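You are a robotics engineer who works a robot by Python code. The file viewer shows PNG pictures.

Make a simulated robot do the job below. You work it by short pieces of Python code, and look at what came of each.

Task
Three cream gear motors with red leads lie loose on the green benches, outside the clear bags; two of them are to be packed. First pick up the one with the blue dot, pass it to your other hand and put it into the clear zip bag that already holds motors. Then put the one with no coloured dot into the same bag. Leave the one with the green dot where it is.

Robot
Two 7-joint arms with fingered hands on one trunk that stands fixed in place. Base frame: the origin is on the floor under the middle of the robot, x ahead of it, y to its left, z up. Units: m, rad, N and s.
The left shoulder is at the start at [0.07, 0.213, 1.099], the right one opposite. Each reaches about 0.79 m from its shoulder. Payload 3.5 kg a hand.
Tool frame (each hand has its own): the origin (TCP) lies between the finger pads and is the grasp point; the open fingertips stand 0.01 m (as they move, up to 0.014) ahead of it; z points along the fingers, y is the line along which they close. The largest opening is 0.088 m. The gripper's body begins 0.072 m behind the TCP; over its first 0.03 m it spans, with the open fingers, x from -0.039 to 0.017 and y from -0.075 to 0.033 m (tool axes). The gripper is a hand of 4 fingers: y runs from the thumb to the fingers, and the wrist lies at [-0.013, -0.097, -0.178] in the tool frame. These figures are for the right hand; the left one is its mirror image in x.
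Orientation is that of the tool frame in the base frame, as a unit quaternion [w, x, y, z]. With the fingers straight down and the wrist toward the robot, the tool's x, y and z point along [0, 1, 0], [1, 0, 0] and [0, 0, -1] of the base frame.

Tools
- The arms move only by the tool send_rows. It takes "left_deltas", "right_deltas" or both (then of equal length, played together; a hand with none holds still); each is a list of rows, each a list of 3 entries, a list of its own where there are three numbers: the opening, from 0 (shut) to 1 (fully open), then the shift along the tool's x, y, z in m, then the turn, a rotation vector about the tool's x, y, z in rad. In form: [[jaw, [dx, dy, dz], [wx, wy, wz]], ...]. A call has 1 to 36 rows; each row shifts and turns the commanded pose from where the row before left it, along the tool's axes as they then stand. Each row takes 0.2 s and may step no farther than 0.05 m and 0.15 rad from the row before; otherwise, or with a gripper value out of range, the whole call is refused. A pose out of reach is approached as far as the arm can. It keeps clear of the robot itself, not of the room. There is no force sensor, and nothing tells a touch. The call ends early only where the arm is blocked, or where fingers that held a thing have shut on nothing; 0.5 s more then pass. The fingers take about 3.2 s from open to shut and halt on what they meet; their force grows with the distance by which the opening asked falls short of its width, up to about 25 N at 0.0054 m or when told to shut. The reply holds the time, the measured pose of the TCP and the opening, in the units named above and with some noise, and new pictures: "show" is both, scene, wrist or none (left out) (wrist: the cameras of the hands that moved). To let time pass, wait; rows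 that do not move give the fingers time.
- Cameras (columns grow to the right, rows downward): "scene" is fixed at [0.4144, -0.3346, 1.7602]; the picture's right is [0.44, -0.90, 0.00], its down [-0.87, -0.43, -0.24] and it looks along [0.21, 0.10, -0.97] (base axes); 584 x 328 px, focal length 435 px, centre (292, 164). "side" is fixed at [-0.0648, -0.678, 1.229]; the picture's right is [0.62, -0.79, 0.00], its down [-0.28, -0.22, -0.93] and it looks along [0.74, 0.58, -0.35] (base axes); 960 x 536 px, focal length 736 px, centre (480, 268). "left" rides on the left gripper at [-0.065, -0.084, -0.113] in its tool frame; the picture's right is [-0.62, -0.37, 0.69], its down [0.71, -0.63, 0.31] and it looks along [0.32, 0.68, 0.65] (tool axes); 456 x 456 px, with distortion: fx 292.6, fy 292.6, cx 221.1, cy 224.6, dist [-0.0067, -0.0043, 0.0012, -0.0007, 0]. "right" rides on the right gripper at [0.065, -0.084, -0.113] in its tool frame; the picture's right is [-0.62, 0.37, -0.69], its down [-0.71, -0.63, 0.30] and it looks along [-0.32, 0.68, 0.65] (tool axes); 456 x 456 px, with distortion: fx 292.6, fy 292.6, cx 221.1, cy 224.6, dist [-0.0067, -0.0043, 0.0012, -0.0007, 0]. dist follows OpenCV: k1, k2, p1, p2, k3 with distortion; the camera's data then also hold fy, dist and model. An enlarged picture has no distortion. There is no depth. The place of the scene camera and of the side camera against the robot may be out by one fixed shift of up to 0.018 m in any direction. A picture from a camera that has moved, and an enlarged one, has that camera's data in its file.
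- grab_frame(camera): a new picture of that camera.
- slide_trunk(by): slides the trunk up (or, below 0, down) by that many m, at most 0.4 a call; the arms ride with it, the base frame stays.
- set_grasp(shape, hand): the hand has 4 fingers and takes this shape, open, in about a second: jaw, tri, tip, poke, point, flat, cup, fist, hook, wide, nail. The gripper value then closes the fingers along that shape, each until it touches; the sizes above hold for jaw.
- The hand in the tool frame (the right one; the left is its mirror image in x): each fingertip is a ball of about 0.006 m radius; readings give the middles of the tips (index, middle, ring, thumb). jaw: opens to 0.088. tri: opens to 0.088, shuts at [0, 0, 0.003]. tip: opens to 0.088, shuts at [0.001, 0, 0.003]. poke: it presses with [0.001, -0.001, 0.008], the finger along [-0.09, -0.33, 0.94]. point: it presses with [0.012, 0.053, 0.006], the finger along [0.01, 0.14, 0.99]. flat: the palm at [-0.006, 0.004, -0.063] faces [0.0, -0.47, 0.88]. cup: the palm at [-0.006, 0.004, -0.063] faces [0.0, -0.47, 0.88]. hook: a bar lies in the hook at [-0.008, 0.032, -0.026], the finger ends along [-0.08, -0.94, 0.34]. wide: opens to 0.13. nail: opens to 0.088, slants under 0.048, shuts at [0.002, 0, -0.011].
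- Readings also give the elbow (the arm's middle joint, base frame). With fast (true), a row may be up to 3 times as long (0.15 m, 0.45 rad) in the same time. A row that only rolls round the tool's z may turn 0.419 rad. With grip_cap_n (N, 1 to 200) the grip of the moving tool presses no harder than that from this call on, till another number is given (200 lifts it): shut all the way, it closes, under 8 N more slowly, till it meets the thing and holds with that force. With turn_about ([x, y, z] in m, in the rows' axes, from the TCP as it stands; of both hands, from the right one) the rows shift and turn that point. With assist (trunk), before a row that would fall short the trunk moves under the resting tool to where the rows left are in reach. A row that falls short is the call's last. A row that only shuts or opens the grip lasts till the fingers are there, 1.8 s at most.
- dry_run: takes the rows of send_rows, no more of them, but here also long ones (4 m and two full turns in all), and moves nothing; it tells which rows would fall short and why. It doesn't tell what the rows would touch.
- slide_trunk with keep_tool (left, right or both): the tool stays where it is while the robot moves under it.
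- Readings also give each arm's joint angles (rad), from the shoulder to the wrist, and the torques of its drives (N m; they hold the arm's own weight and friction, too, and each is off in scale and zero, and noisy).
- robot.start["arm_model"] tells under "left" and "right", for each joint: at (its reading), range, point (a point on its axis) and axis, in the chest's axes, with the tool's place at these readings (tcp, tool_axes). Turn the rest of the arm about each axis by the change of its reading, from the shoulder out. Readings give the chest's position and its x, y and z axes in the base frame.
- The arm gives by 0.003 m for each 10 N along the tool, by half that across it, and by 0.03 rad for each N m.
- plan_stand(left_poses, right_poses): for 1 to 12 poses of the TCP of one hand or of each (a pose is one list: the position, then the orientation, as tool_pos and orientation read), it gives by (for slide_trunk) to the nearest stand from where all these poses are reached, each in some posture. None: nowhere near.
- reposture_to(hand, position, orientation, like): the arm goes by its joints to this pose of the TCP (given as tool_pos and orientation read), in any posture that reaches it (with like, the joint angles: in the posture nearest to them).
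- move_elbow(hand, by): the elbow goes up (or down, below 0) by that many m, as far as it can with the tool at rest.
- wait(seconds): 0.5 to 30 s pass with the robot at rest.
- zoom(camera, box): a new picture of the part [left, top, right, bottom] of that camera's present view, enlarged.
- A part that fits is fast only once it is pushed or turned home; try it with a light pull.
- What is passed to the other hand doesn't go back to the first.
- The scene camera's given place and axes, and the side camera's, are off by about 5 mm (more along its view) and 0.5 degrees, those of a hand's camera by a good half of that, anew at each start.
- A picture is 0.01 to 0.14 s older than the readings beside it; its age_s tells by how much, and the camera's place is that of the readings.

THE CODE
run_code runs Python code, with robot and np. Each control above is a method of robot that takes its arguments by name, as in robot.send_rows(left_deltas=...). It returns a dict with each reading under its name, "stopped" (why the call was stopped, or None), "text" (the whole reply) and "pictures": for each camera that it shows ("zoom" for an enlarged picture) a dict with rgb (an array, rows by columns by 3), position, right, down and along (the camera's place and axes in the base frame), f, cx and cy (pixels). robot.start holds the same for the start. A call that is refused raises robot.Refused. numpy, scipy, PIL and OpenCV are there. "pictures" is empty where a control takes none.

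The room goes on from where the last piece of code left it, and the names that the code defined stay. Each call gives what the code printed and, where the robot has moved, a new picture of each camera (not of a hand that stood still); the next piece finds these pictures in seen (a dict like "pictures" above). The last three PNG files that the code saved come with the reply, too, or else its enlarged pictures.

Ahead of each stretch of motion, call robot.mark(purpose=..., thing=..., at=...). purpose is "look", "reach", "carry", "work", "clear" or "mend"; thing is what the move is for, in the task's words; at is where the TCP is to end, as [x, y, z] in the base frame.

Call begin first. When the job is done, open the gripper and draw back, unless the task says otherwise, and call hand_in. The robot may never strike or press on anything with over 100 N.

Request:
begin()

```text
The code runs in /workdir/runs/start0.
clock: 0.0
left_tool_pos: [0.5832, 0.0479, 1.051]
left_orientation: [-0.001, 0.707, 0.707, 0.0]
left_opening: 0.0875
left_shape: jaw
left_fingertips: [[-0.0056, 0.0493, 0.0017], [0.009, 0.0508, 0.0026], [0.0234, 0.0494, 0.0007], [0.0004, -0.0502, 0.0003]]
left_joint angles: [2.611, -0.079, 0.517, 1.532, 0.492, -0.426, 0.065]
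left_joint torques: [12.68, 2.61, 1.38, -5.15, 0.03, 0.46, 0.05]
left_elbow: [0.2409, 0.174, 1.3402]
right_tool_pos: [0.3747, -0.4181, 1.0456]
right_orientation: [-0.002, 0.707, 0.707, 0.0]
right_opening: 0.0877
right_shape: jaw
right_fingertips: [[0.0056, 0.0487, 0.0026], [-0.0093, 0.0501, 0.0027], [-0.0229, 0.0506, -0.0002], [-0.0003, -0.0498, 0.0006]]
right_joint angles: [2.868, -0.017, -1.134, 2.149, -0.878, -0.335, -0.532]
right_joint torques: [6.87, -4.95, -1.12, -3.75, -0.53, 0.38, 0.09]
right_elbow: [0.1617, -0.2369, 1.3794]
trunk travel left (down, up): [-0.662, 0.178]
chest position: [0.003, -0.0011, 1.0994]
chest axes: [[1.0, 0.0, -0.0026], [0.0, 1.0, 0.001], [0.0026, -0.001, 1.0]]
at 0 s; pictures: scene, right, left, side
```

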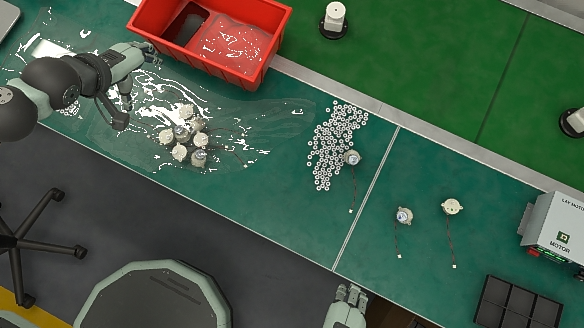

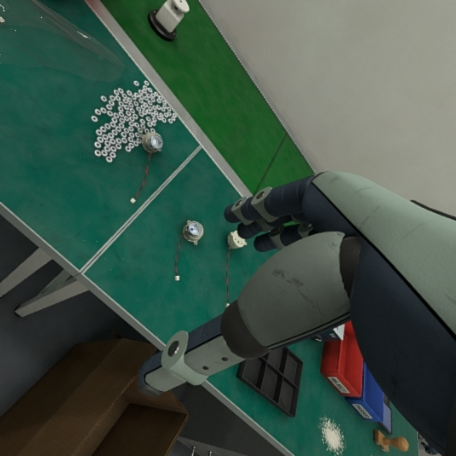

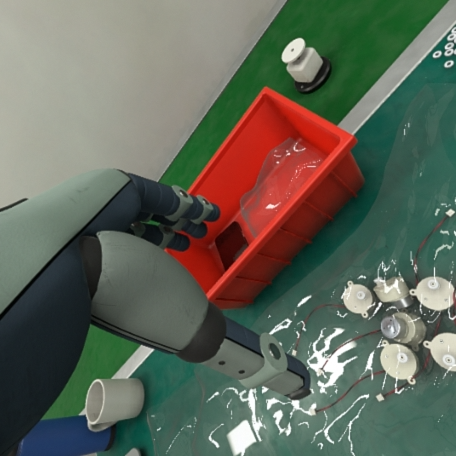

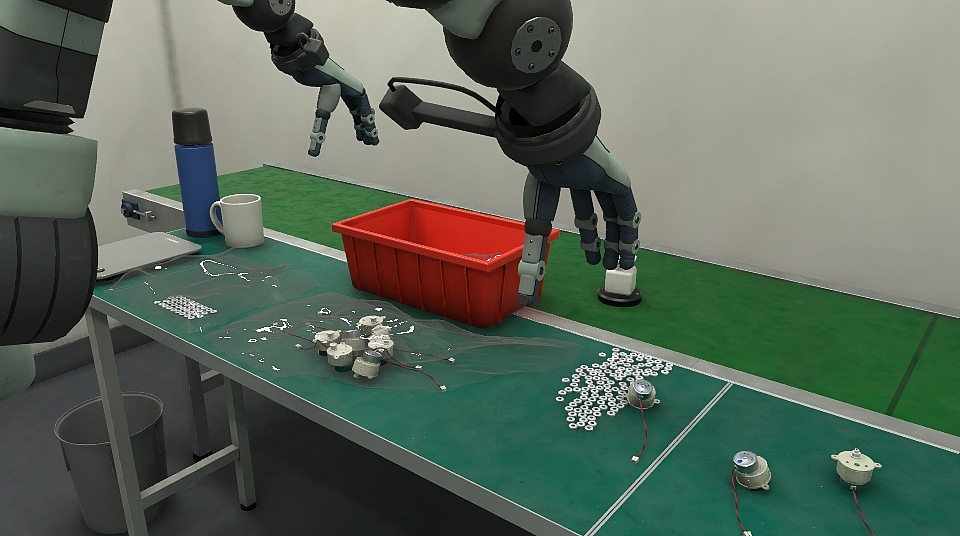

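```python
from PIL import Image
import cv2
def save(p,name):
    Image.fromarray(p['rgb']).save(name)
print(robot.start.keys())
print(robot.start['arm_model'])
r=robot.zoom(camera='scene',box=[330,130,490,280]); save(r['pictures']['zoom'],'a.png'); print({k:v for k,v in r['pictures']['zoom'].items() if k!='rgb'}, r['pictures']['zoom']['rgb'].shape)
r=robot.zoom(camera='side',box=[600,350,920,536]); save(r['pictures']['zoom'],'b.png')
r=robot.zoom(camera='side',box=[190,260,610,430]); save(r['pictures']['zoom'],'c.png')
```

```text
dict_keys(['stopped', 'text', 'clock', 'left_tool_pos', 'left_orientation', 'left_opening', 'left_shape', 'left_fingertips', 'left_joint angles', 'left_joint torques', 'left_elbow', 'right_tool_pos', 'right_orientation', 'right_opening', 'right_shape', 'right_fingertips', 'right_joint angles', 'right_joint torques', 'right_elbow', 'trunk travel left (down, up)', 'chest position', 'chest axes', 'pictures', 'arm_model'])
{'left': {'at': [2.61031, -0.07854, 0.51662, 1.5317, 0.49236, -0.42551, 0.0651], 'range': [[-1.15192, 2.96706], [-0.40143, 2.56563], [-2.56563, 2.56563], [0.03491, 2.51327], [-1.46608, 1.46608], [-2.00713, 2.00713], [-3.00197, 3.00197]], 'point': [[0.0671, 0.1465, 0.0002], [0.0671, 0.214, 0.0001], [0.1117, 0.2072, 0.0763], [0.2367, 0.1769, 0.2405], [0.4166, 0.0654, 0.169], [0.4802, 0.0634, 0.1346], [0.5135, 0.0634, 0.0908]], 'axis': [[0.0, -1.0, 0.001], [-0.8635, 0.0005, 0.5043], [-0.5028, 0.0776, -0.8609], [0.461, 0.8666, -0.1911], [0.4739, -0.0583, 0.8787], [-0.0515, -0.9979, -0.0384], [-0.6051, 0.0006, 0.7961]], 'slides': [False, False, False, False, False, False, False], 'tcp': [0.5778, 0.0507, -0.0428], 'tool_axes': [[-0.0002, 1.0, -0.0009], [1.0, 0.0003, 0.0041], [0.0041, -0.0009, -1.0]]}, 'right': {'at': [2.8681, -0.01815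, -1.13481, 2.14867, -0.8772, -0.33458, -0.53302], 'range': [[-1.15192, 2.96706], [-0.40143, 2.56563], [-2.56563, 2.56563], [0.03491, 2.51327], [-1.46608, 1.46608], [-2.00713, 2.00713], [-3.00197, 3.00197]], 'point': [[0.0671, -0.1443, 0.0005], [0.0671, -0.2118, 0.0006], [0.0908, -0.2101, 0.0858], [0.158, -0.2323, 0.282], [0.2149, -0.4167, 0.1694], [0.2726, -0.4288, 0.1274], [0.3058, -0.4289, 0.0836]], 'axis': [[0.0, -1.0, 0.001], [0.9635, -0.0003, -0.2676], [0.2676, 0.0191, 0.9633], [0.8713, 0.422, -0.2504], [-0.4488, 0.4791, -0.7543], [-0.4045, -0.8616, -0.3066], [0.6052, -0.0008, -0.7961]], 'slides': [False, False, False, False, False, False, False], 'tcp': [0.3702, -0.4164, -0.05], 'tool_axes': [[0.0, 1.0, -0.0011], [1.0, 0.0, 0.0043], [0.0043, -0.0011, -1.0]]}}
{'position': array([ 0.4144, -0.3346,  1.7602]), 'right': array([ 0.4447, -0.8957,  0.    ]), 'down': array([-0.8704, -0.4322, -0.2357]), 'along': array([ 0.2111,  0.1048, -0.9718]), 'f': 950.3, 'cx': 34.0, 'cy': 74.3, 'age_s': 0.024} (328, 584, 3)
at 1 s; pictures: a.png, b.png, c.png
```

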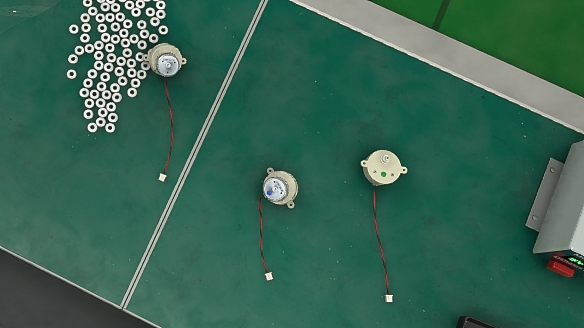

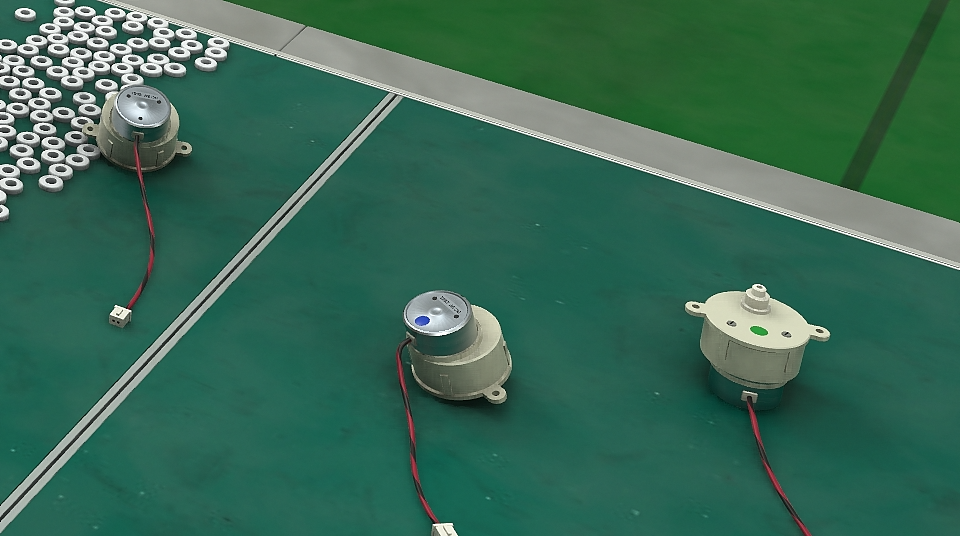

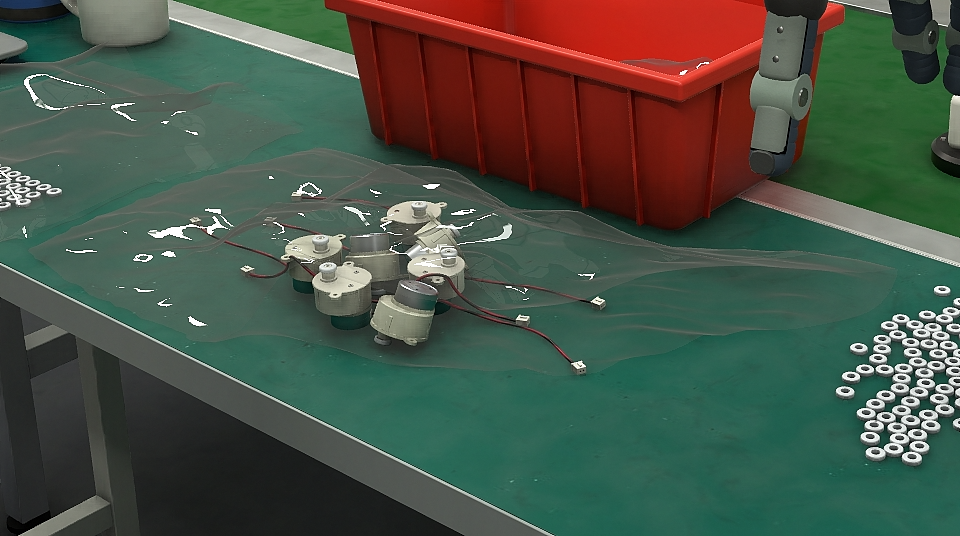

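```python
def up(p,name,s=2):
    im=Image.fromarray(p['rgb']); im=im.resize((int(im.width*s),int(im.height*s)),Image.LANCZOS); im.save(name)
Z={}
def zz(cam,box,name,s=1):
    p=robot.zoom(camera=cam,box=box)['pictures']['zoom']; Z[name]=p; up(p,name+'.png',s); return p
zz('scene',[80,50,330,190],'bag_scene',2)
zz('side',[380,280,600,410],'bag_side_r',1.3)
zz('side',[200,270,420,400],'bag_side_l',1.3)
```

```text
at 1 s; pictures: bag_scene.png, bag_side_r.png, bag_side_l.png
```

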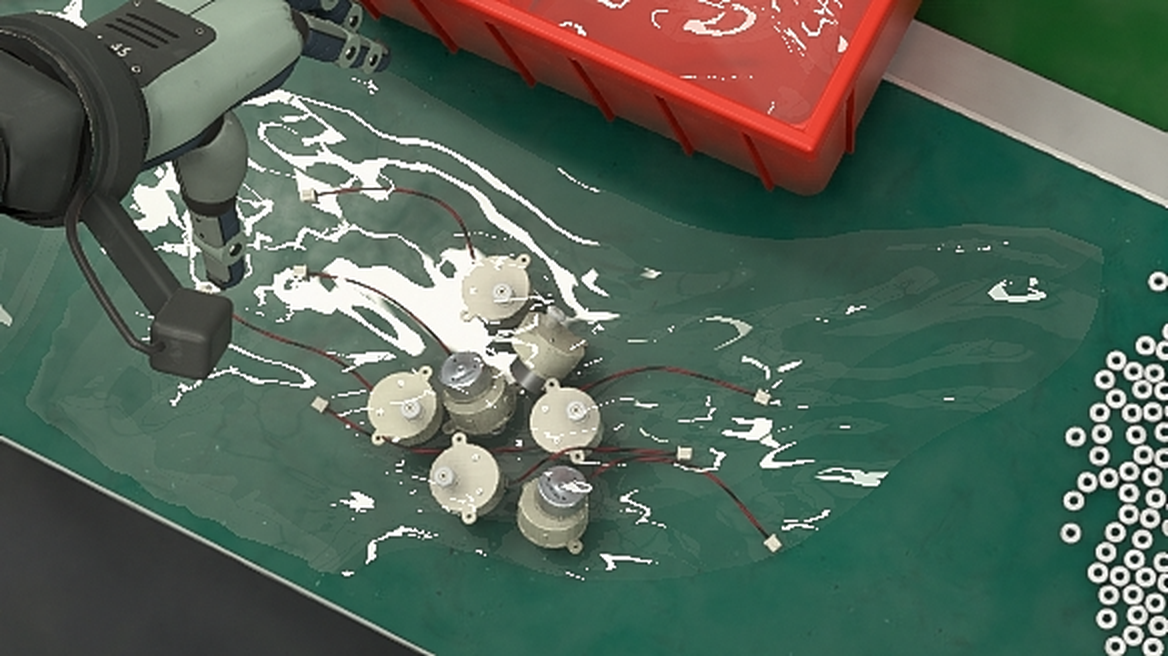

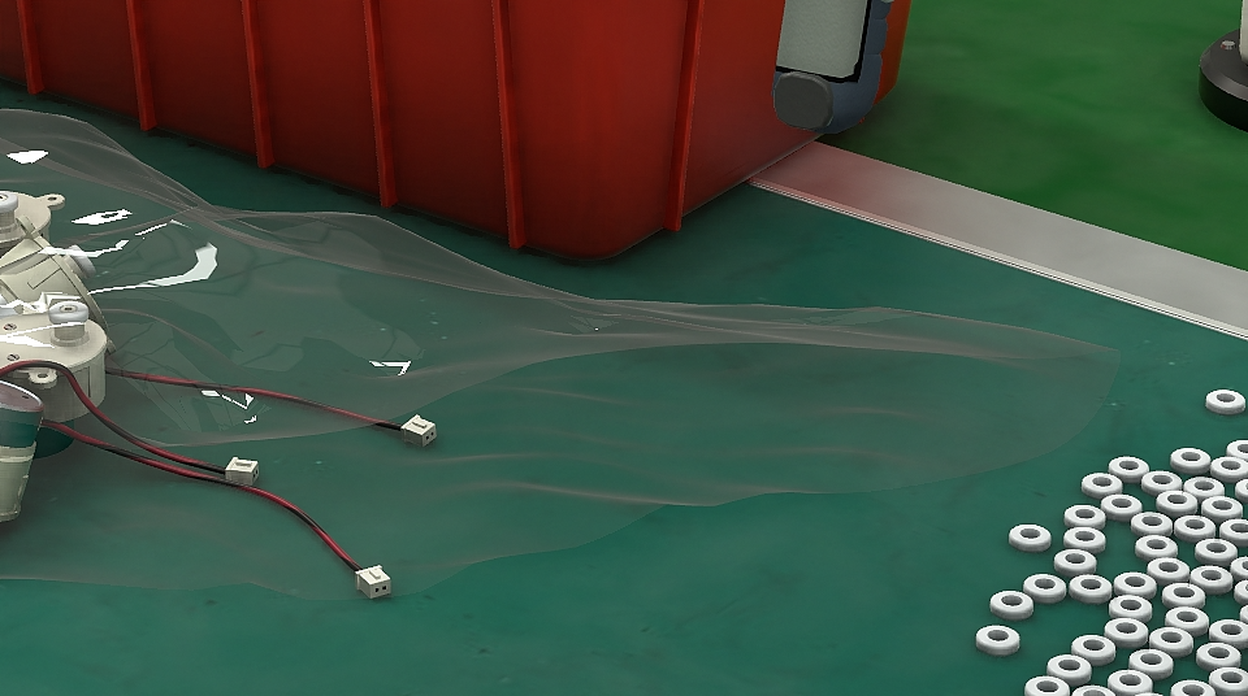

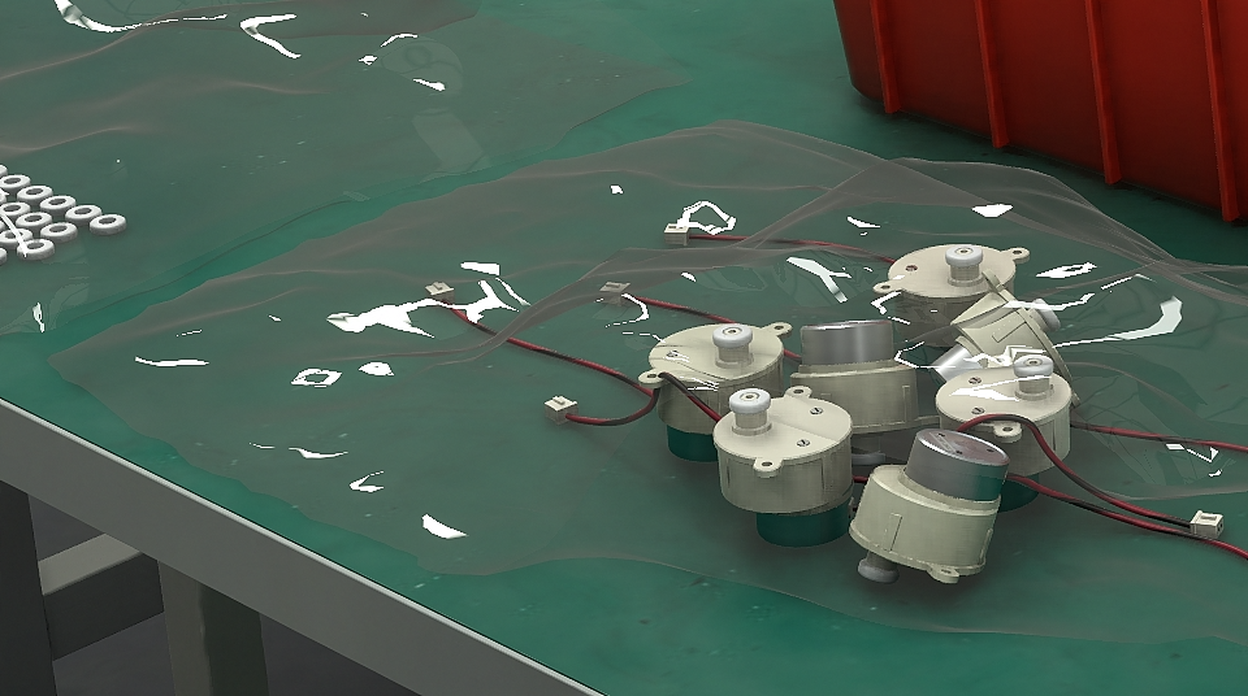

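```python
def ray(p,u,v):
    if 'dist' in p and p.get('dist') is not None:
        K=np.array([[p['f'],0,p['cx']],[0,p.get('fy',p['f']),p['cy']],[0,0,1]])
        x,y=cv2.undistortPoints(np.array([[[u,v]]],float),K,np.array(p['dist'],float))[0,0]
    else:
        x=(u-p['cx'])/p['f']; y=(v-p['cy'])/p['f']
    d=np.array(p['right'])*x+np.array(p['down'])*y+np.array(p['along'])
    return np.array(p['position'],float), d/np.linalg.norm(d)
def onz(p,u,v,z):
    o,d=ray(p,u,v); return o+d*(z-o[2])/d[2]
def tri(*obs):
    A=np.zeros((3,3)); b=np.zeros(3); R=[]
    for p,u,v in obs:
        o,d=ray(p,u,v); M=np.eye(3)-np.outer(d,d); A+=M; b+=M@o; R.append((o,M))
    x=np.linalg.solve(A,b); return x,[round(float(np.linalg.norm(M@(x-o))),4) for o,M in R]
def proj(p,X):
    d=np.array(X,float)-np.array(p['position'])
    z=d@np.array(p['along']); 
    return np.stack([p['cx']+p['f']*(d@np.array(p['right']))/z, p['cy']+p.get('fy',p['f'])*(d@np.array(p['down']))/z],-1)
def zavg(cam,box,n=6):
    ps=[robot.zoom(camera=cam,box=box)['pictures']['zoom'] for i in range(n)]
    p=dict(ps[0]); p['avg']=np.mean([q['rgb'].astype(float) for q in ps],0); p['rgb']=p['avg'].round().astype(np.uint8); return p
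def enh(p,name,s=1,lo=20,hi=110):
    a=p['avg'][...,0]
    g=np.clip((a-lo)/(hi-lo),0,1)*255
    im=Image.fromarray(g.astype(np.uint8)); im=im.resize((int(im.width*s),int(im.height*s)),Image.LANCZOS); im.save(name+'.png')
np.set_printoptions(precision=4,suppress=True)
Z['s1']=zavg('scene',[130,70,330,182]); enh(Z['s1'],'s1',2)
Z['d1']=zavg('side',[260,270,600,420]); enh(Z['d1'],'d1',1.5)
Z['r1']=zavg('right',[0,0,150,150]); up(Z['r1'],'r1.png',2)
print(robot.grab_frame(camera='scene')['text'])
```

```text
taken
at 1 s; pictures: s1.png, d1.png, r1.png
```

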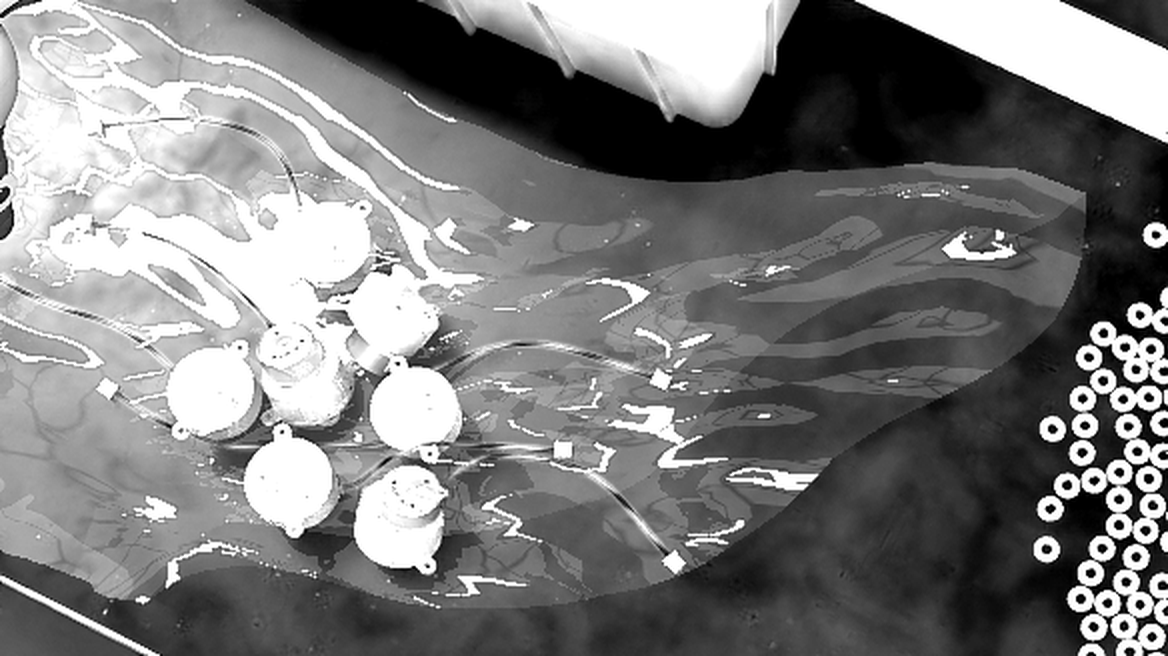

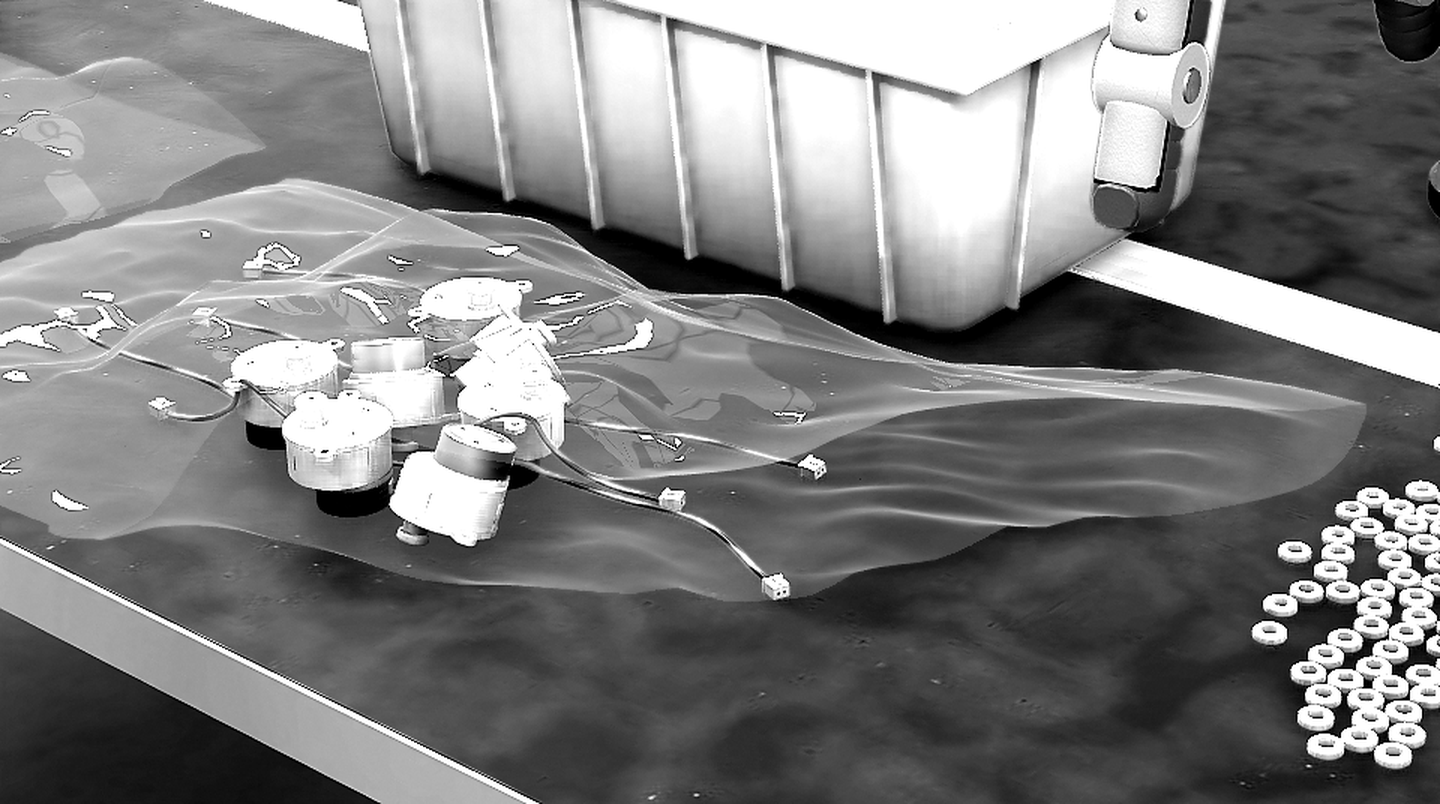

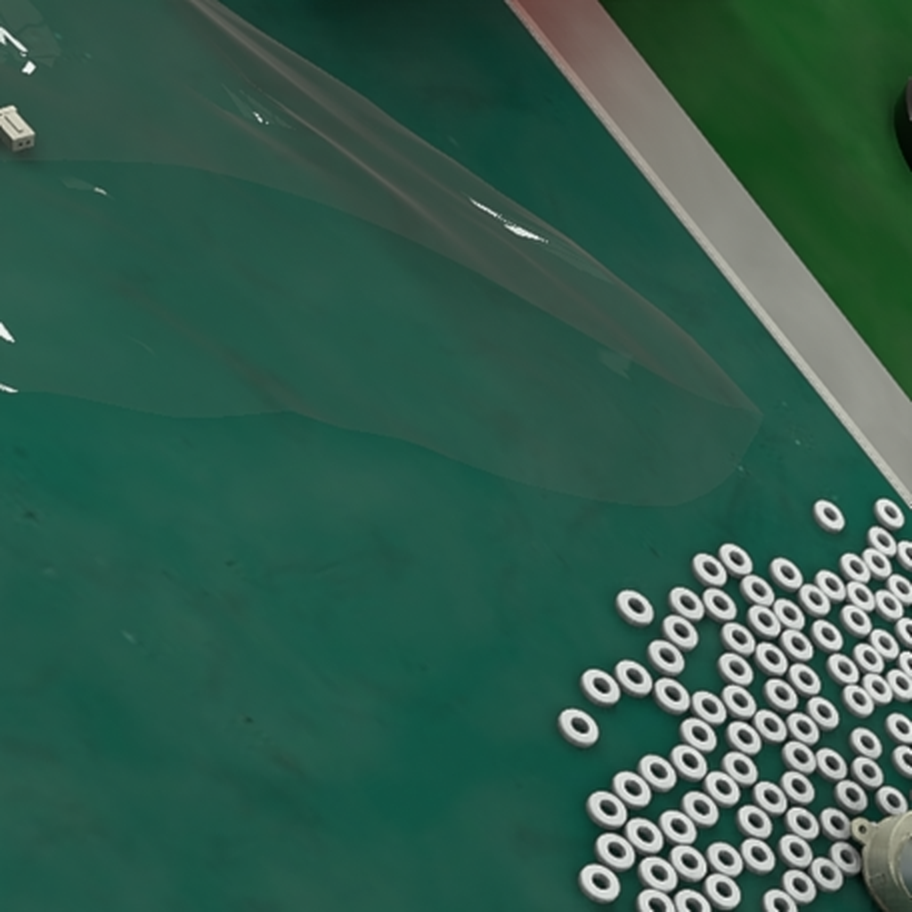

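```python
Z['d2']=zavg('side',[280,310,440,400],8); enh(Z['d2'],'d2',1.5,25,100)
Z['s2']=zavg('scene',[135,115,245,177],8); enh(Z['s2'],'s2',2.4,30,130)
Z['l1']=zavg('left',[256,200,456,456],8); enh(Z['l1'],'l1',2.2,20,130)
```

```text
at 1 s; pictures: d2.png, s2.png, l1.png
```

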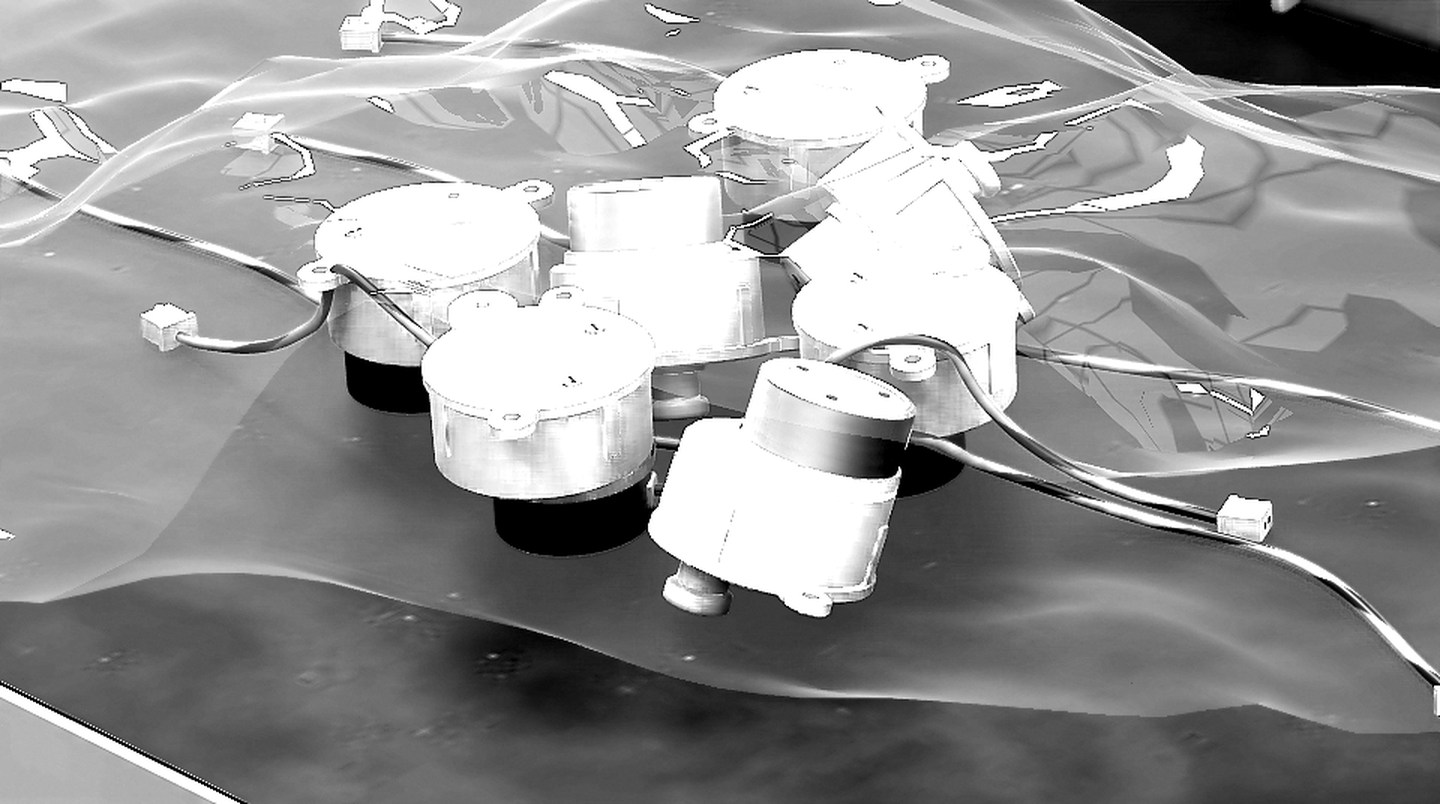

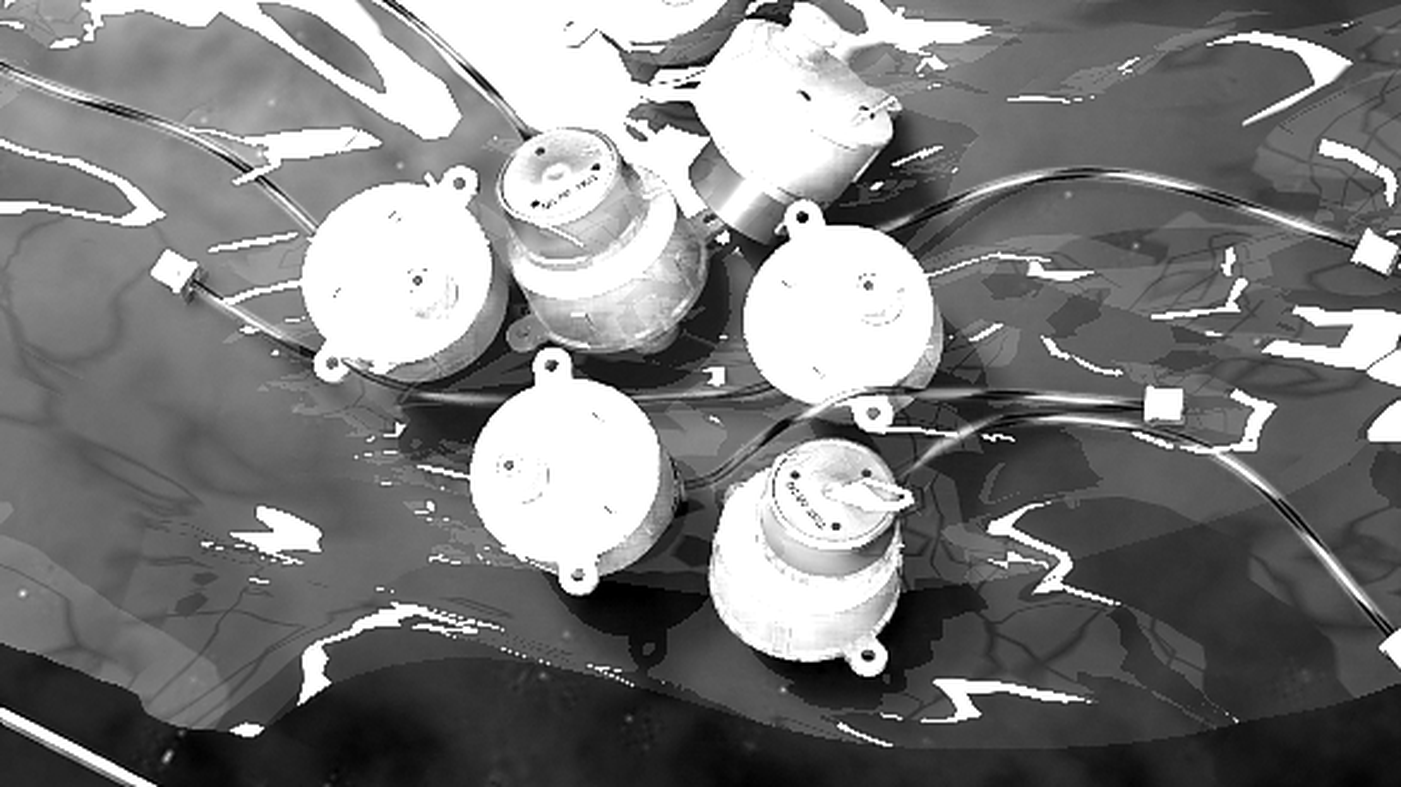

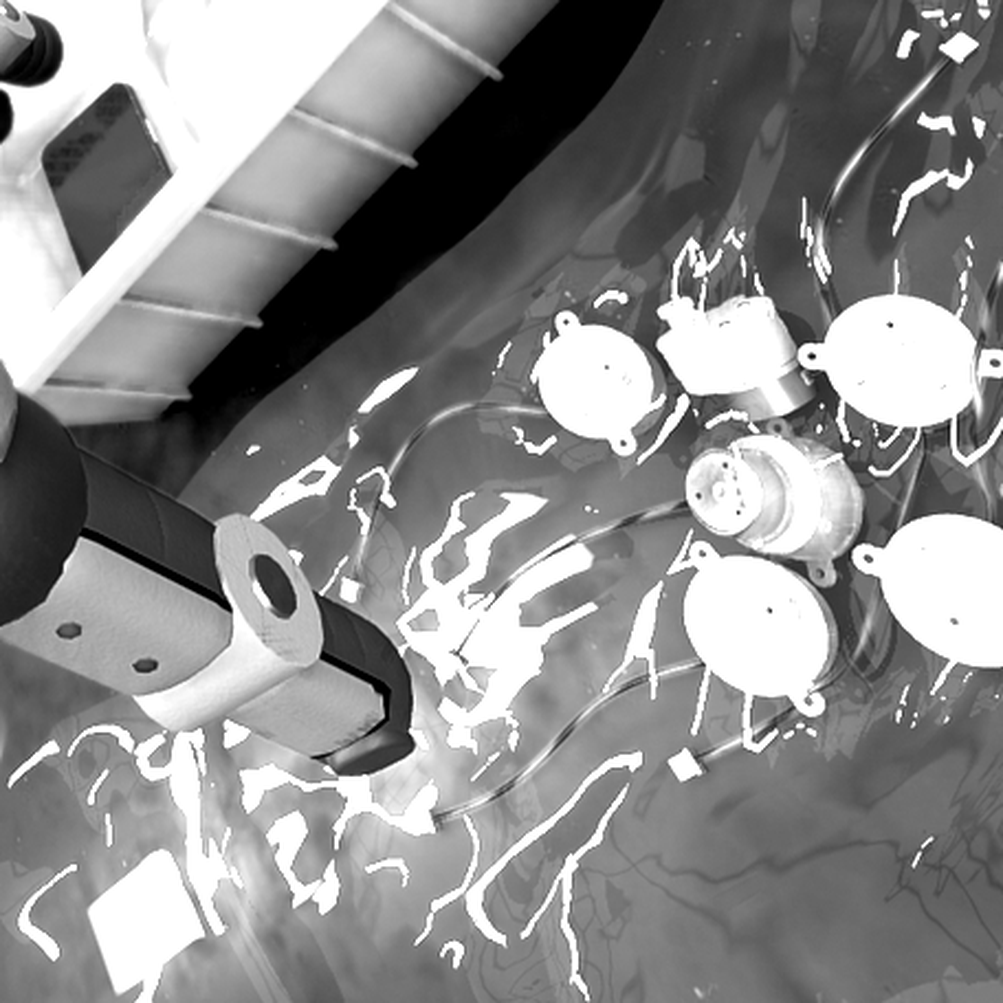

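```python
Z['ms']=zavg('scene',[375,190,475,246],4); up(Z['ms'],'ms.png',2)
Z['md']=zavg('side',[720,425,890,520],4); up(Z['md'],'md.png',1)
Z['mr']=zavg('right',[165,200,255,290],4); up(Z['mr'],'mr.png',2)
```

```text
at 1 s; pictures: ms.png, md.png, mr.png
```

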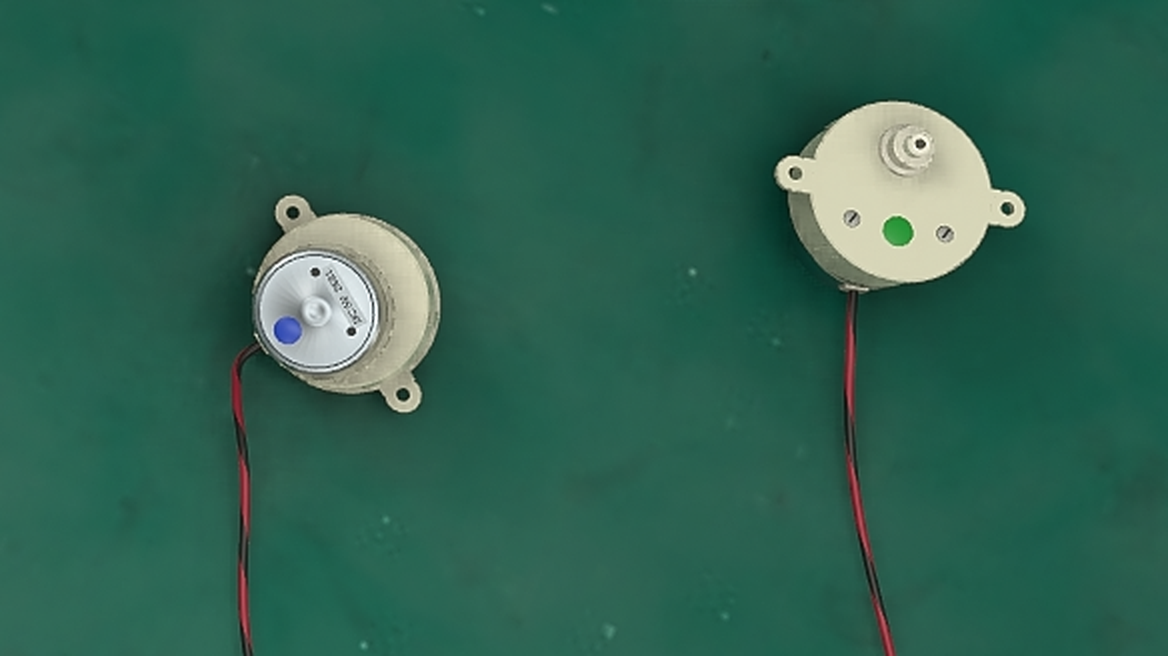

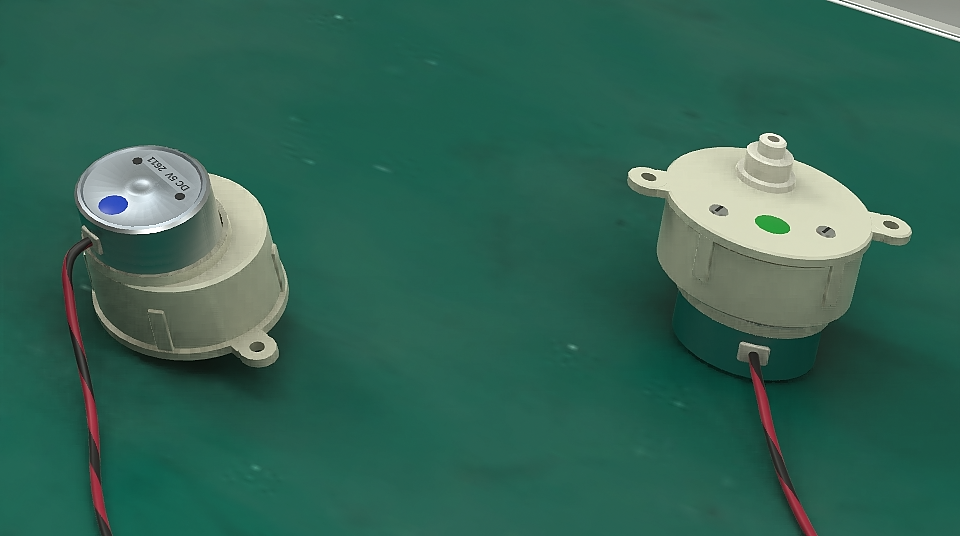

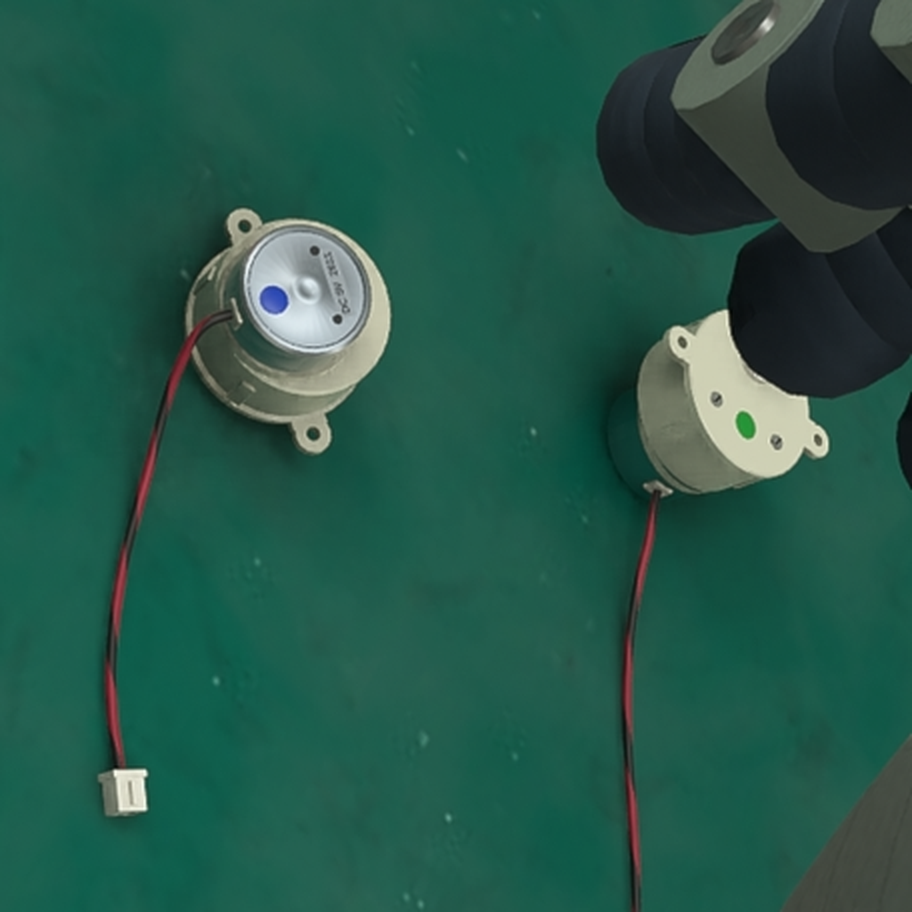

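```python
Z['ns']=zavg('scene',[290,140,420,216],4); up(Z['ns'],'ns.png',2)
Z['nd']=zavg('side',[545,365,725,466],4); up(Z['nd'],'nd.png',1)
Z['nr']=zavg('right',[90,120,180,210],4); up(Z['nr'],'nr.png',2)
```

```text
at 1 s; pictures: ns.png, nd.png, nr.png
```

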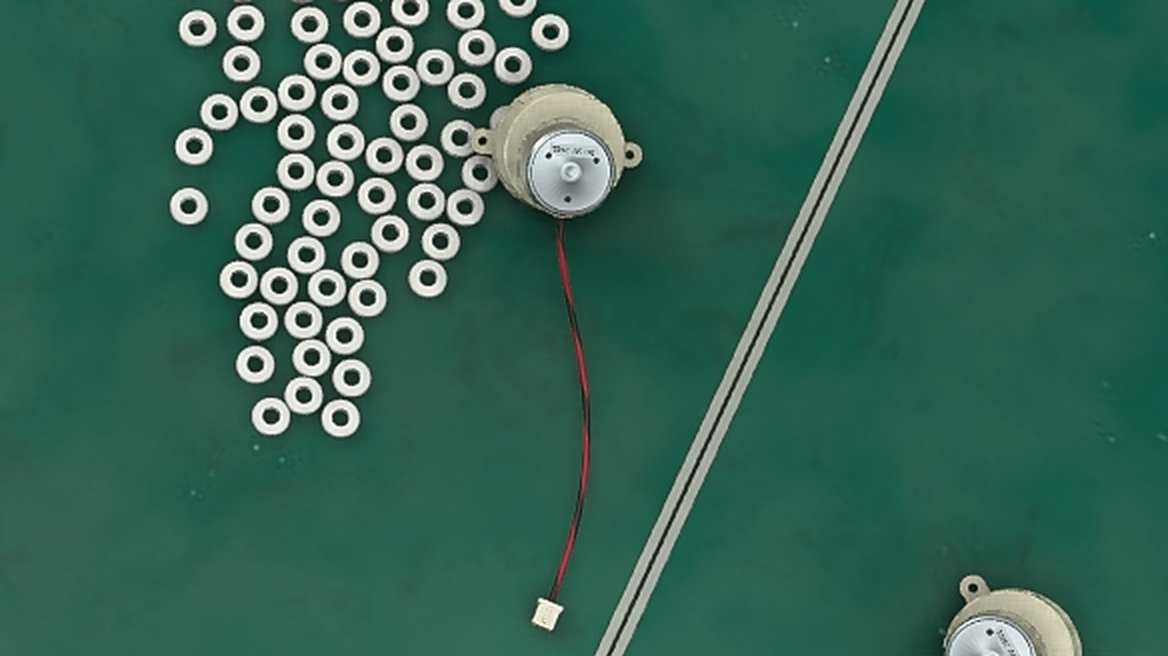

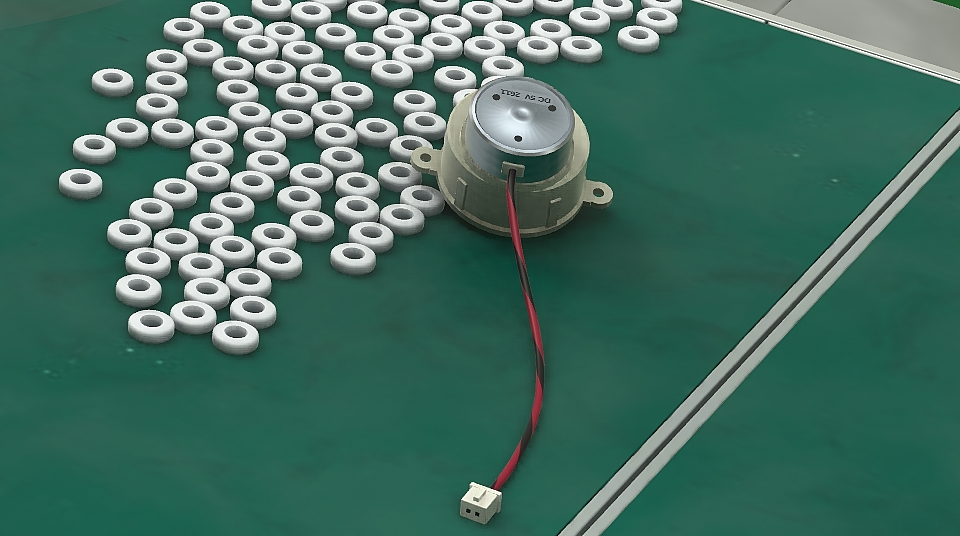

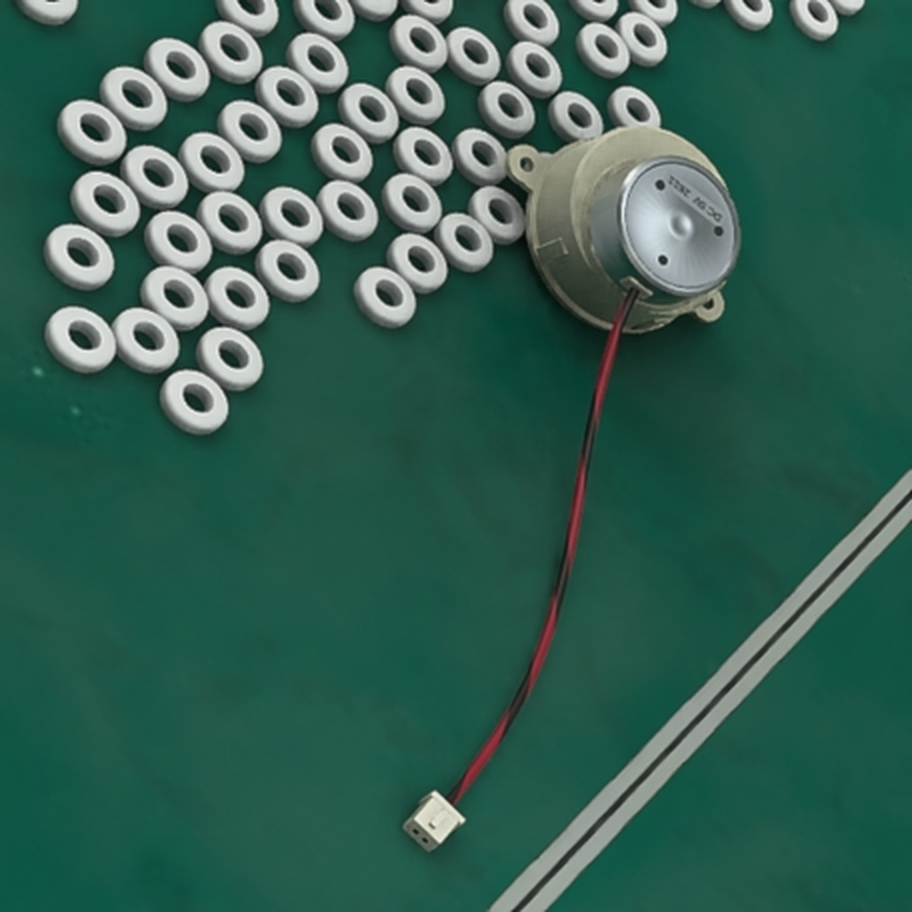

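```python
from scipy.spatial.transform import Rotation as Rot
from scipy.optimize import least_squares
S={'ms':2,'md':1,'mr':2,'ns':2,'nd':1,'nr':2,'s2':2.4,'d2':1.5,'l1':2.2,'s1':2,'d1':1.5,'r1':2}
CAM={'ms':'scene','ns':'scene','s1':'scene','s2':'scene','md':'side','nd':'side','d1':'side','d2':'side','mr':'right','nr':'right','r1':'right','l1':'left'}
OBS={
'bdot':dict(ms=(287,330),md=(113,205),mr=(273,299)),
'bh1':dict(ms=(315,272),md=(137,161),mr=(315,251)),
'bh2':dict(ms=(351,331),md=(180,196),mr=(337,319)),
'bearN':dict(ms=(403,394),md=(257,347),mr=(313,433)),
'bearF':dict(ms=(292,212),mr=(245,226)),
'gdot':dict(ms=(898,231),md=(772,224),mr=(745,424)),
'gearL':dict(ms=(795,173),md=(649,177),mr=(682,342)),
'gearR':dict(ms=(1007,208),md=(891,225),mr=(818,440)),
'gsL':dict(ms=(852,218),md=(718,210),mr=(716,399)),
'gsR':dict(ms=(945,234),md=(825,231),mr=(776,442)),
'gshaft':dict(ms=(919,144),md=(773,138)),
'sp1':dict(ms=(693,272),md=(572,348),mr=(533,432)),
'sp2':dict(ms=(386,520),md=(256,467),mr=(257,562)),
'na':dict(ns=(548,155),nd=(496,97),nr=(660,185)),
'nb':dict(ns=(596,160),nd=(552,108),nr=(718,231)),
'nc':dict(ns=(567,199),nd=(518,138),nr=(663,260)),
'nearL':dict(ns=(482,141),nd=(426,157),nr=(526,163)),
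'nearR':dict(ns=(632,155),nd=(598,192),nr=(709,305)),
'sp3':dict(ns=(256,447),nd=(130,350),nr=(38,371)),
'w1':dict(ns=(340,418),nd=(236,332),nr=(197,398)),
'w2':dict(ns=(271,416),nd=(151,321),nr=(83,337)),
'w3':dict(ns=(428,278),nd=(353,254),nr=(388,294)),
'w4':dict(ns=(188,206),nd=(80,180),r1=(580,726)),
'nconn':dict(ns=(547,613),nd=(481,500),nr=(434,818)),
'e1':dict(s2=(459,183),d2=(535,188),l1=(701,552)),
'e2':dict(s2=(332,362),d2=(320,270),l1=(812,704)),
'e3':dict(s2=(551,365),d2=(563,295),l1=(867,559)),
'e4':dict(s2=(578,575),d2=(512,416)),
'e5':dict(s2=(802,216),l1=(811,356)),
'e6':dict(s2=(872,413),d2=(912,358),l1=(995,362)),
'cL':dict(s2=(176,274),d2=(168,326),l1=(686,766)),
'cR':dict(s1=(660,380),d1=(812,466),l1=(959,47),r1=(15,128)),
'cR2':dict(s1=(563,450),d1=(672,498)),
'cR3':dict(s1=(674,562),d1=(776,586)),
'corner':dict(s1=(1086,193),d1=(1366,404),r1=(762,414)),
}
def q2R(q): return Rot.from_quat([q[1],q[2],q[3],q[0]]).as_matrix()
def R2q(R):
    q=Rot.from_matrix(R).as_quat(); return [float(q[3]),float(q[0]),float(q[1]),float(q[2])]
cams=['scene','side','left','right']
def corr(p,c,x):
    i=cams.index(c); t=x[3+6*i:6+6*i]; w=x[6+6*i:9+6*i]
    Rc=np.stack([p['right'],p['down'],p['along']],1)
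    q=dict(p); q['position']=np.array(p['position'])+Rc@t+(x[:3] if i<2 else 0)
    R2=Rc@Rot.from_rotvec(w).as_matrix(); q['right'],q['down'],q['along']=R2.T
    return q
def BA(extra=None):
    names=list(OBS)
    P0=[tri(*[(Z[k],u/S[k],v/S[k]) for k,(u,v) in OBS[n].items()])[0] for n in names]
    sig=np.r_[[.009]*3,[.003,.003,.006],[.006]*3,[.003,.003,.006],[.006]*3,[.002,.002,.003],[.004]*3,[.002,.002,.003],[.004]*3]
    def f(x):
        r=list(x[:27]/sig); P=dict(zip(names,x[27:].reshape(-1,3)))
        C={k:corr(Z[k],CAM[k],x) for k in S}
        for n in names:
            for k,(u,v) in OBS[n].items():
                r+=list((proj(C[k],P[n])*S[k]-(u,v))/(3 if n[0]=='c' or 'conn' in n else 1.2))
        r+=[(P['sp1'][2]-P['sp3'][2])/.0005,(P['sp2'][2]-P['sp3'][2])/.0005,(P['w4'][2]-P['w3'][2])/.0003,(P['w1'][2]-P['w3'][2])/.0003]
        if extra: r+=extra(P)
        return np.array(r)
    s=least_squares(f,np.r_[np.zeros(27),np.ravel(P0)],x_scale=.01)
    return s.x[:27],dict(zip(names,s.x[27:].reshape(-1,3))),s
X,P,s=BA()
print(X[:3],X[3:].reshape(4,6),np.sqrt(np.mean(s.fun**2)),np.abs(s.fun).max())
for n in P: print(n,P[n])
cov=np.linalg.inv(s.jac.T@s.jac); print(np.sqrt(np.diag(cov))[27:33])
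```

```text
[0.0009 0.0011 0.0096] [[-0.0003  0.0012  0.0066  0.0002 -0.0071  0.0009]
 [ 0.0004 -0.0031 -0.0009  0.006   0.0044 -0.0048]
 [-0.0001  0.0016  0.0037  0.0037  0.0008  0.0064]
 [ 0.0017  0.0011 -0.0005  0.0048 -0.0012 -0.0037]] 0.44547844262531267 2.090556996684304
bdot [ 0.6204 -0.4933  0.7841]
bh1 [ 0.6323 -0.4933  0.7873]
bh2 [ 0.6247 -0.5037  0.7881]
bearN [ 0.6231 -0.5217  0.7641]
bearF [ 0.6469 -0.4887  0.7618]
gdot [ 0.6903 -0.5912  0.7842]
gearL [ 0.692  -0.5694  0.7841]
gearR [ 0.7038 -0.6085  0.7841]
gsL [ 0.6886 -0.5823  0.7843]
gsR [ 0.6936 -0.5995  0.7844]
gshaft [ 0.7053 -0.5865  0.7928]
sp1 [ 0.6727 -0.5654  0.7551]
sp2 [ 0.6007 -0.53    0.7552]
na [ 0.6976 -0.3372  0.7882]
nb [ 0.7023 -0.3492  0.7873]
nc [ 0.69   -0.3469  0.7841]
nearL [ 0.7003 -0.3193  0.7645]
nearR [ 0.7151 -0.3577  0.762 ]
sp3 [ 0.5974 -0.3002  0.7552]
w1 [ 0.6143 -0.3173  0.7581]
w2 [ 0.6062 -0.3003  0.7581]
w3 [ 0.6601 -0.3222  0.7581]
w4 [ 0.6492 -0.2545  0.758 ]
nconn [ 0.5909 -0.3896  0.7577]
e1 [0.5736 0.0731 0.7845]
e2 [0.5323 0.0767 0.7846]
e3 [0.5503 0.0404 0.7844]
e4 [0.5177 0.0157 0.7844]
e5 [0.5962 0.0129 0.7839]
e6 [ 0.5687 -0.0175  0.7844]
cL [0.5379 0.1237 0.7579]
cR [ 0.6436 -0.08    0.7586]
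cR2 [ 0.5986 -0.0579  0.7583]
cR3 [ 0.5771 -0.1209  0.7578]
corner [ 0.7946 -0.2021  0.7608]
[0.0026 0.0025 0.0033 0.0027 0.0025 0.0033]
at 1 s; pictures: none, as the robot has not moved
```

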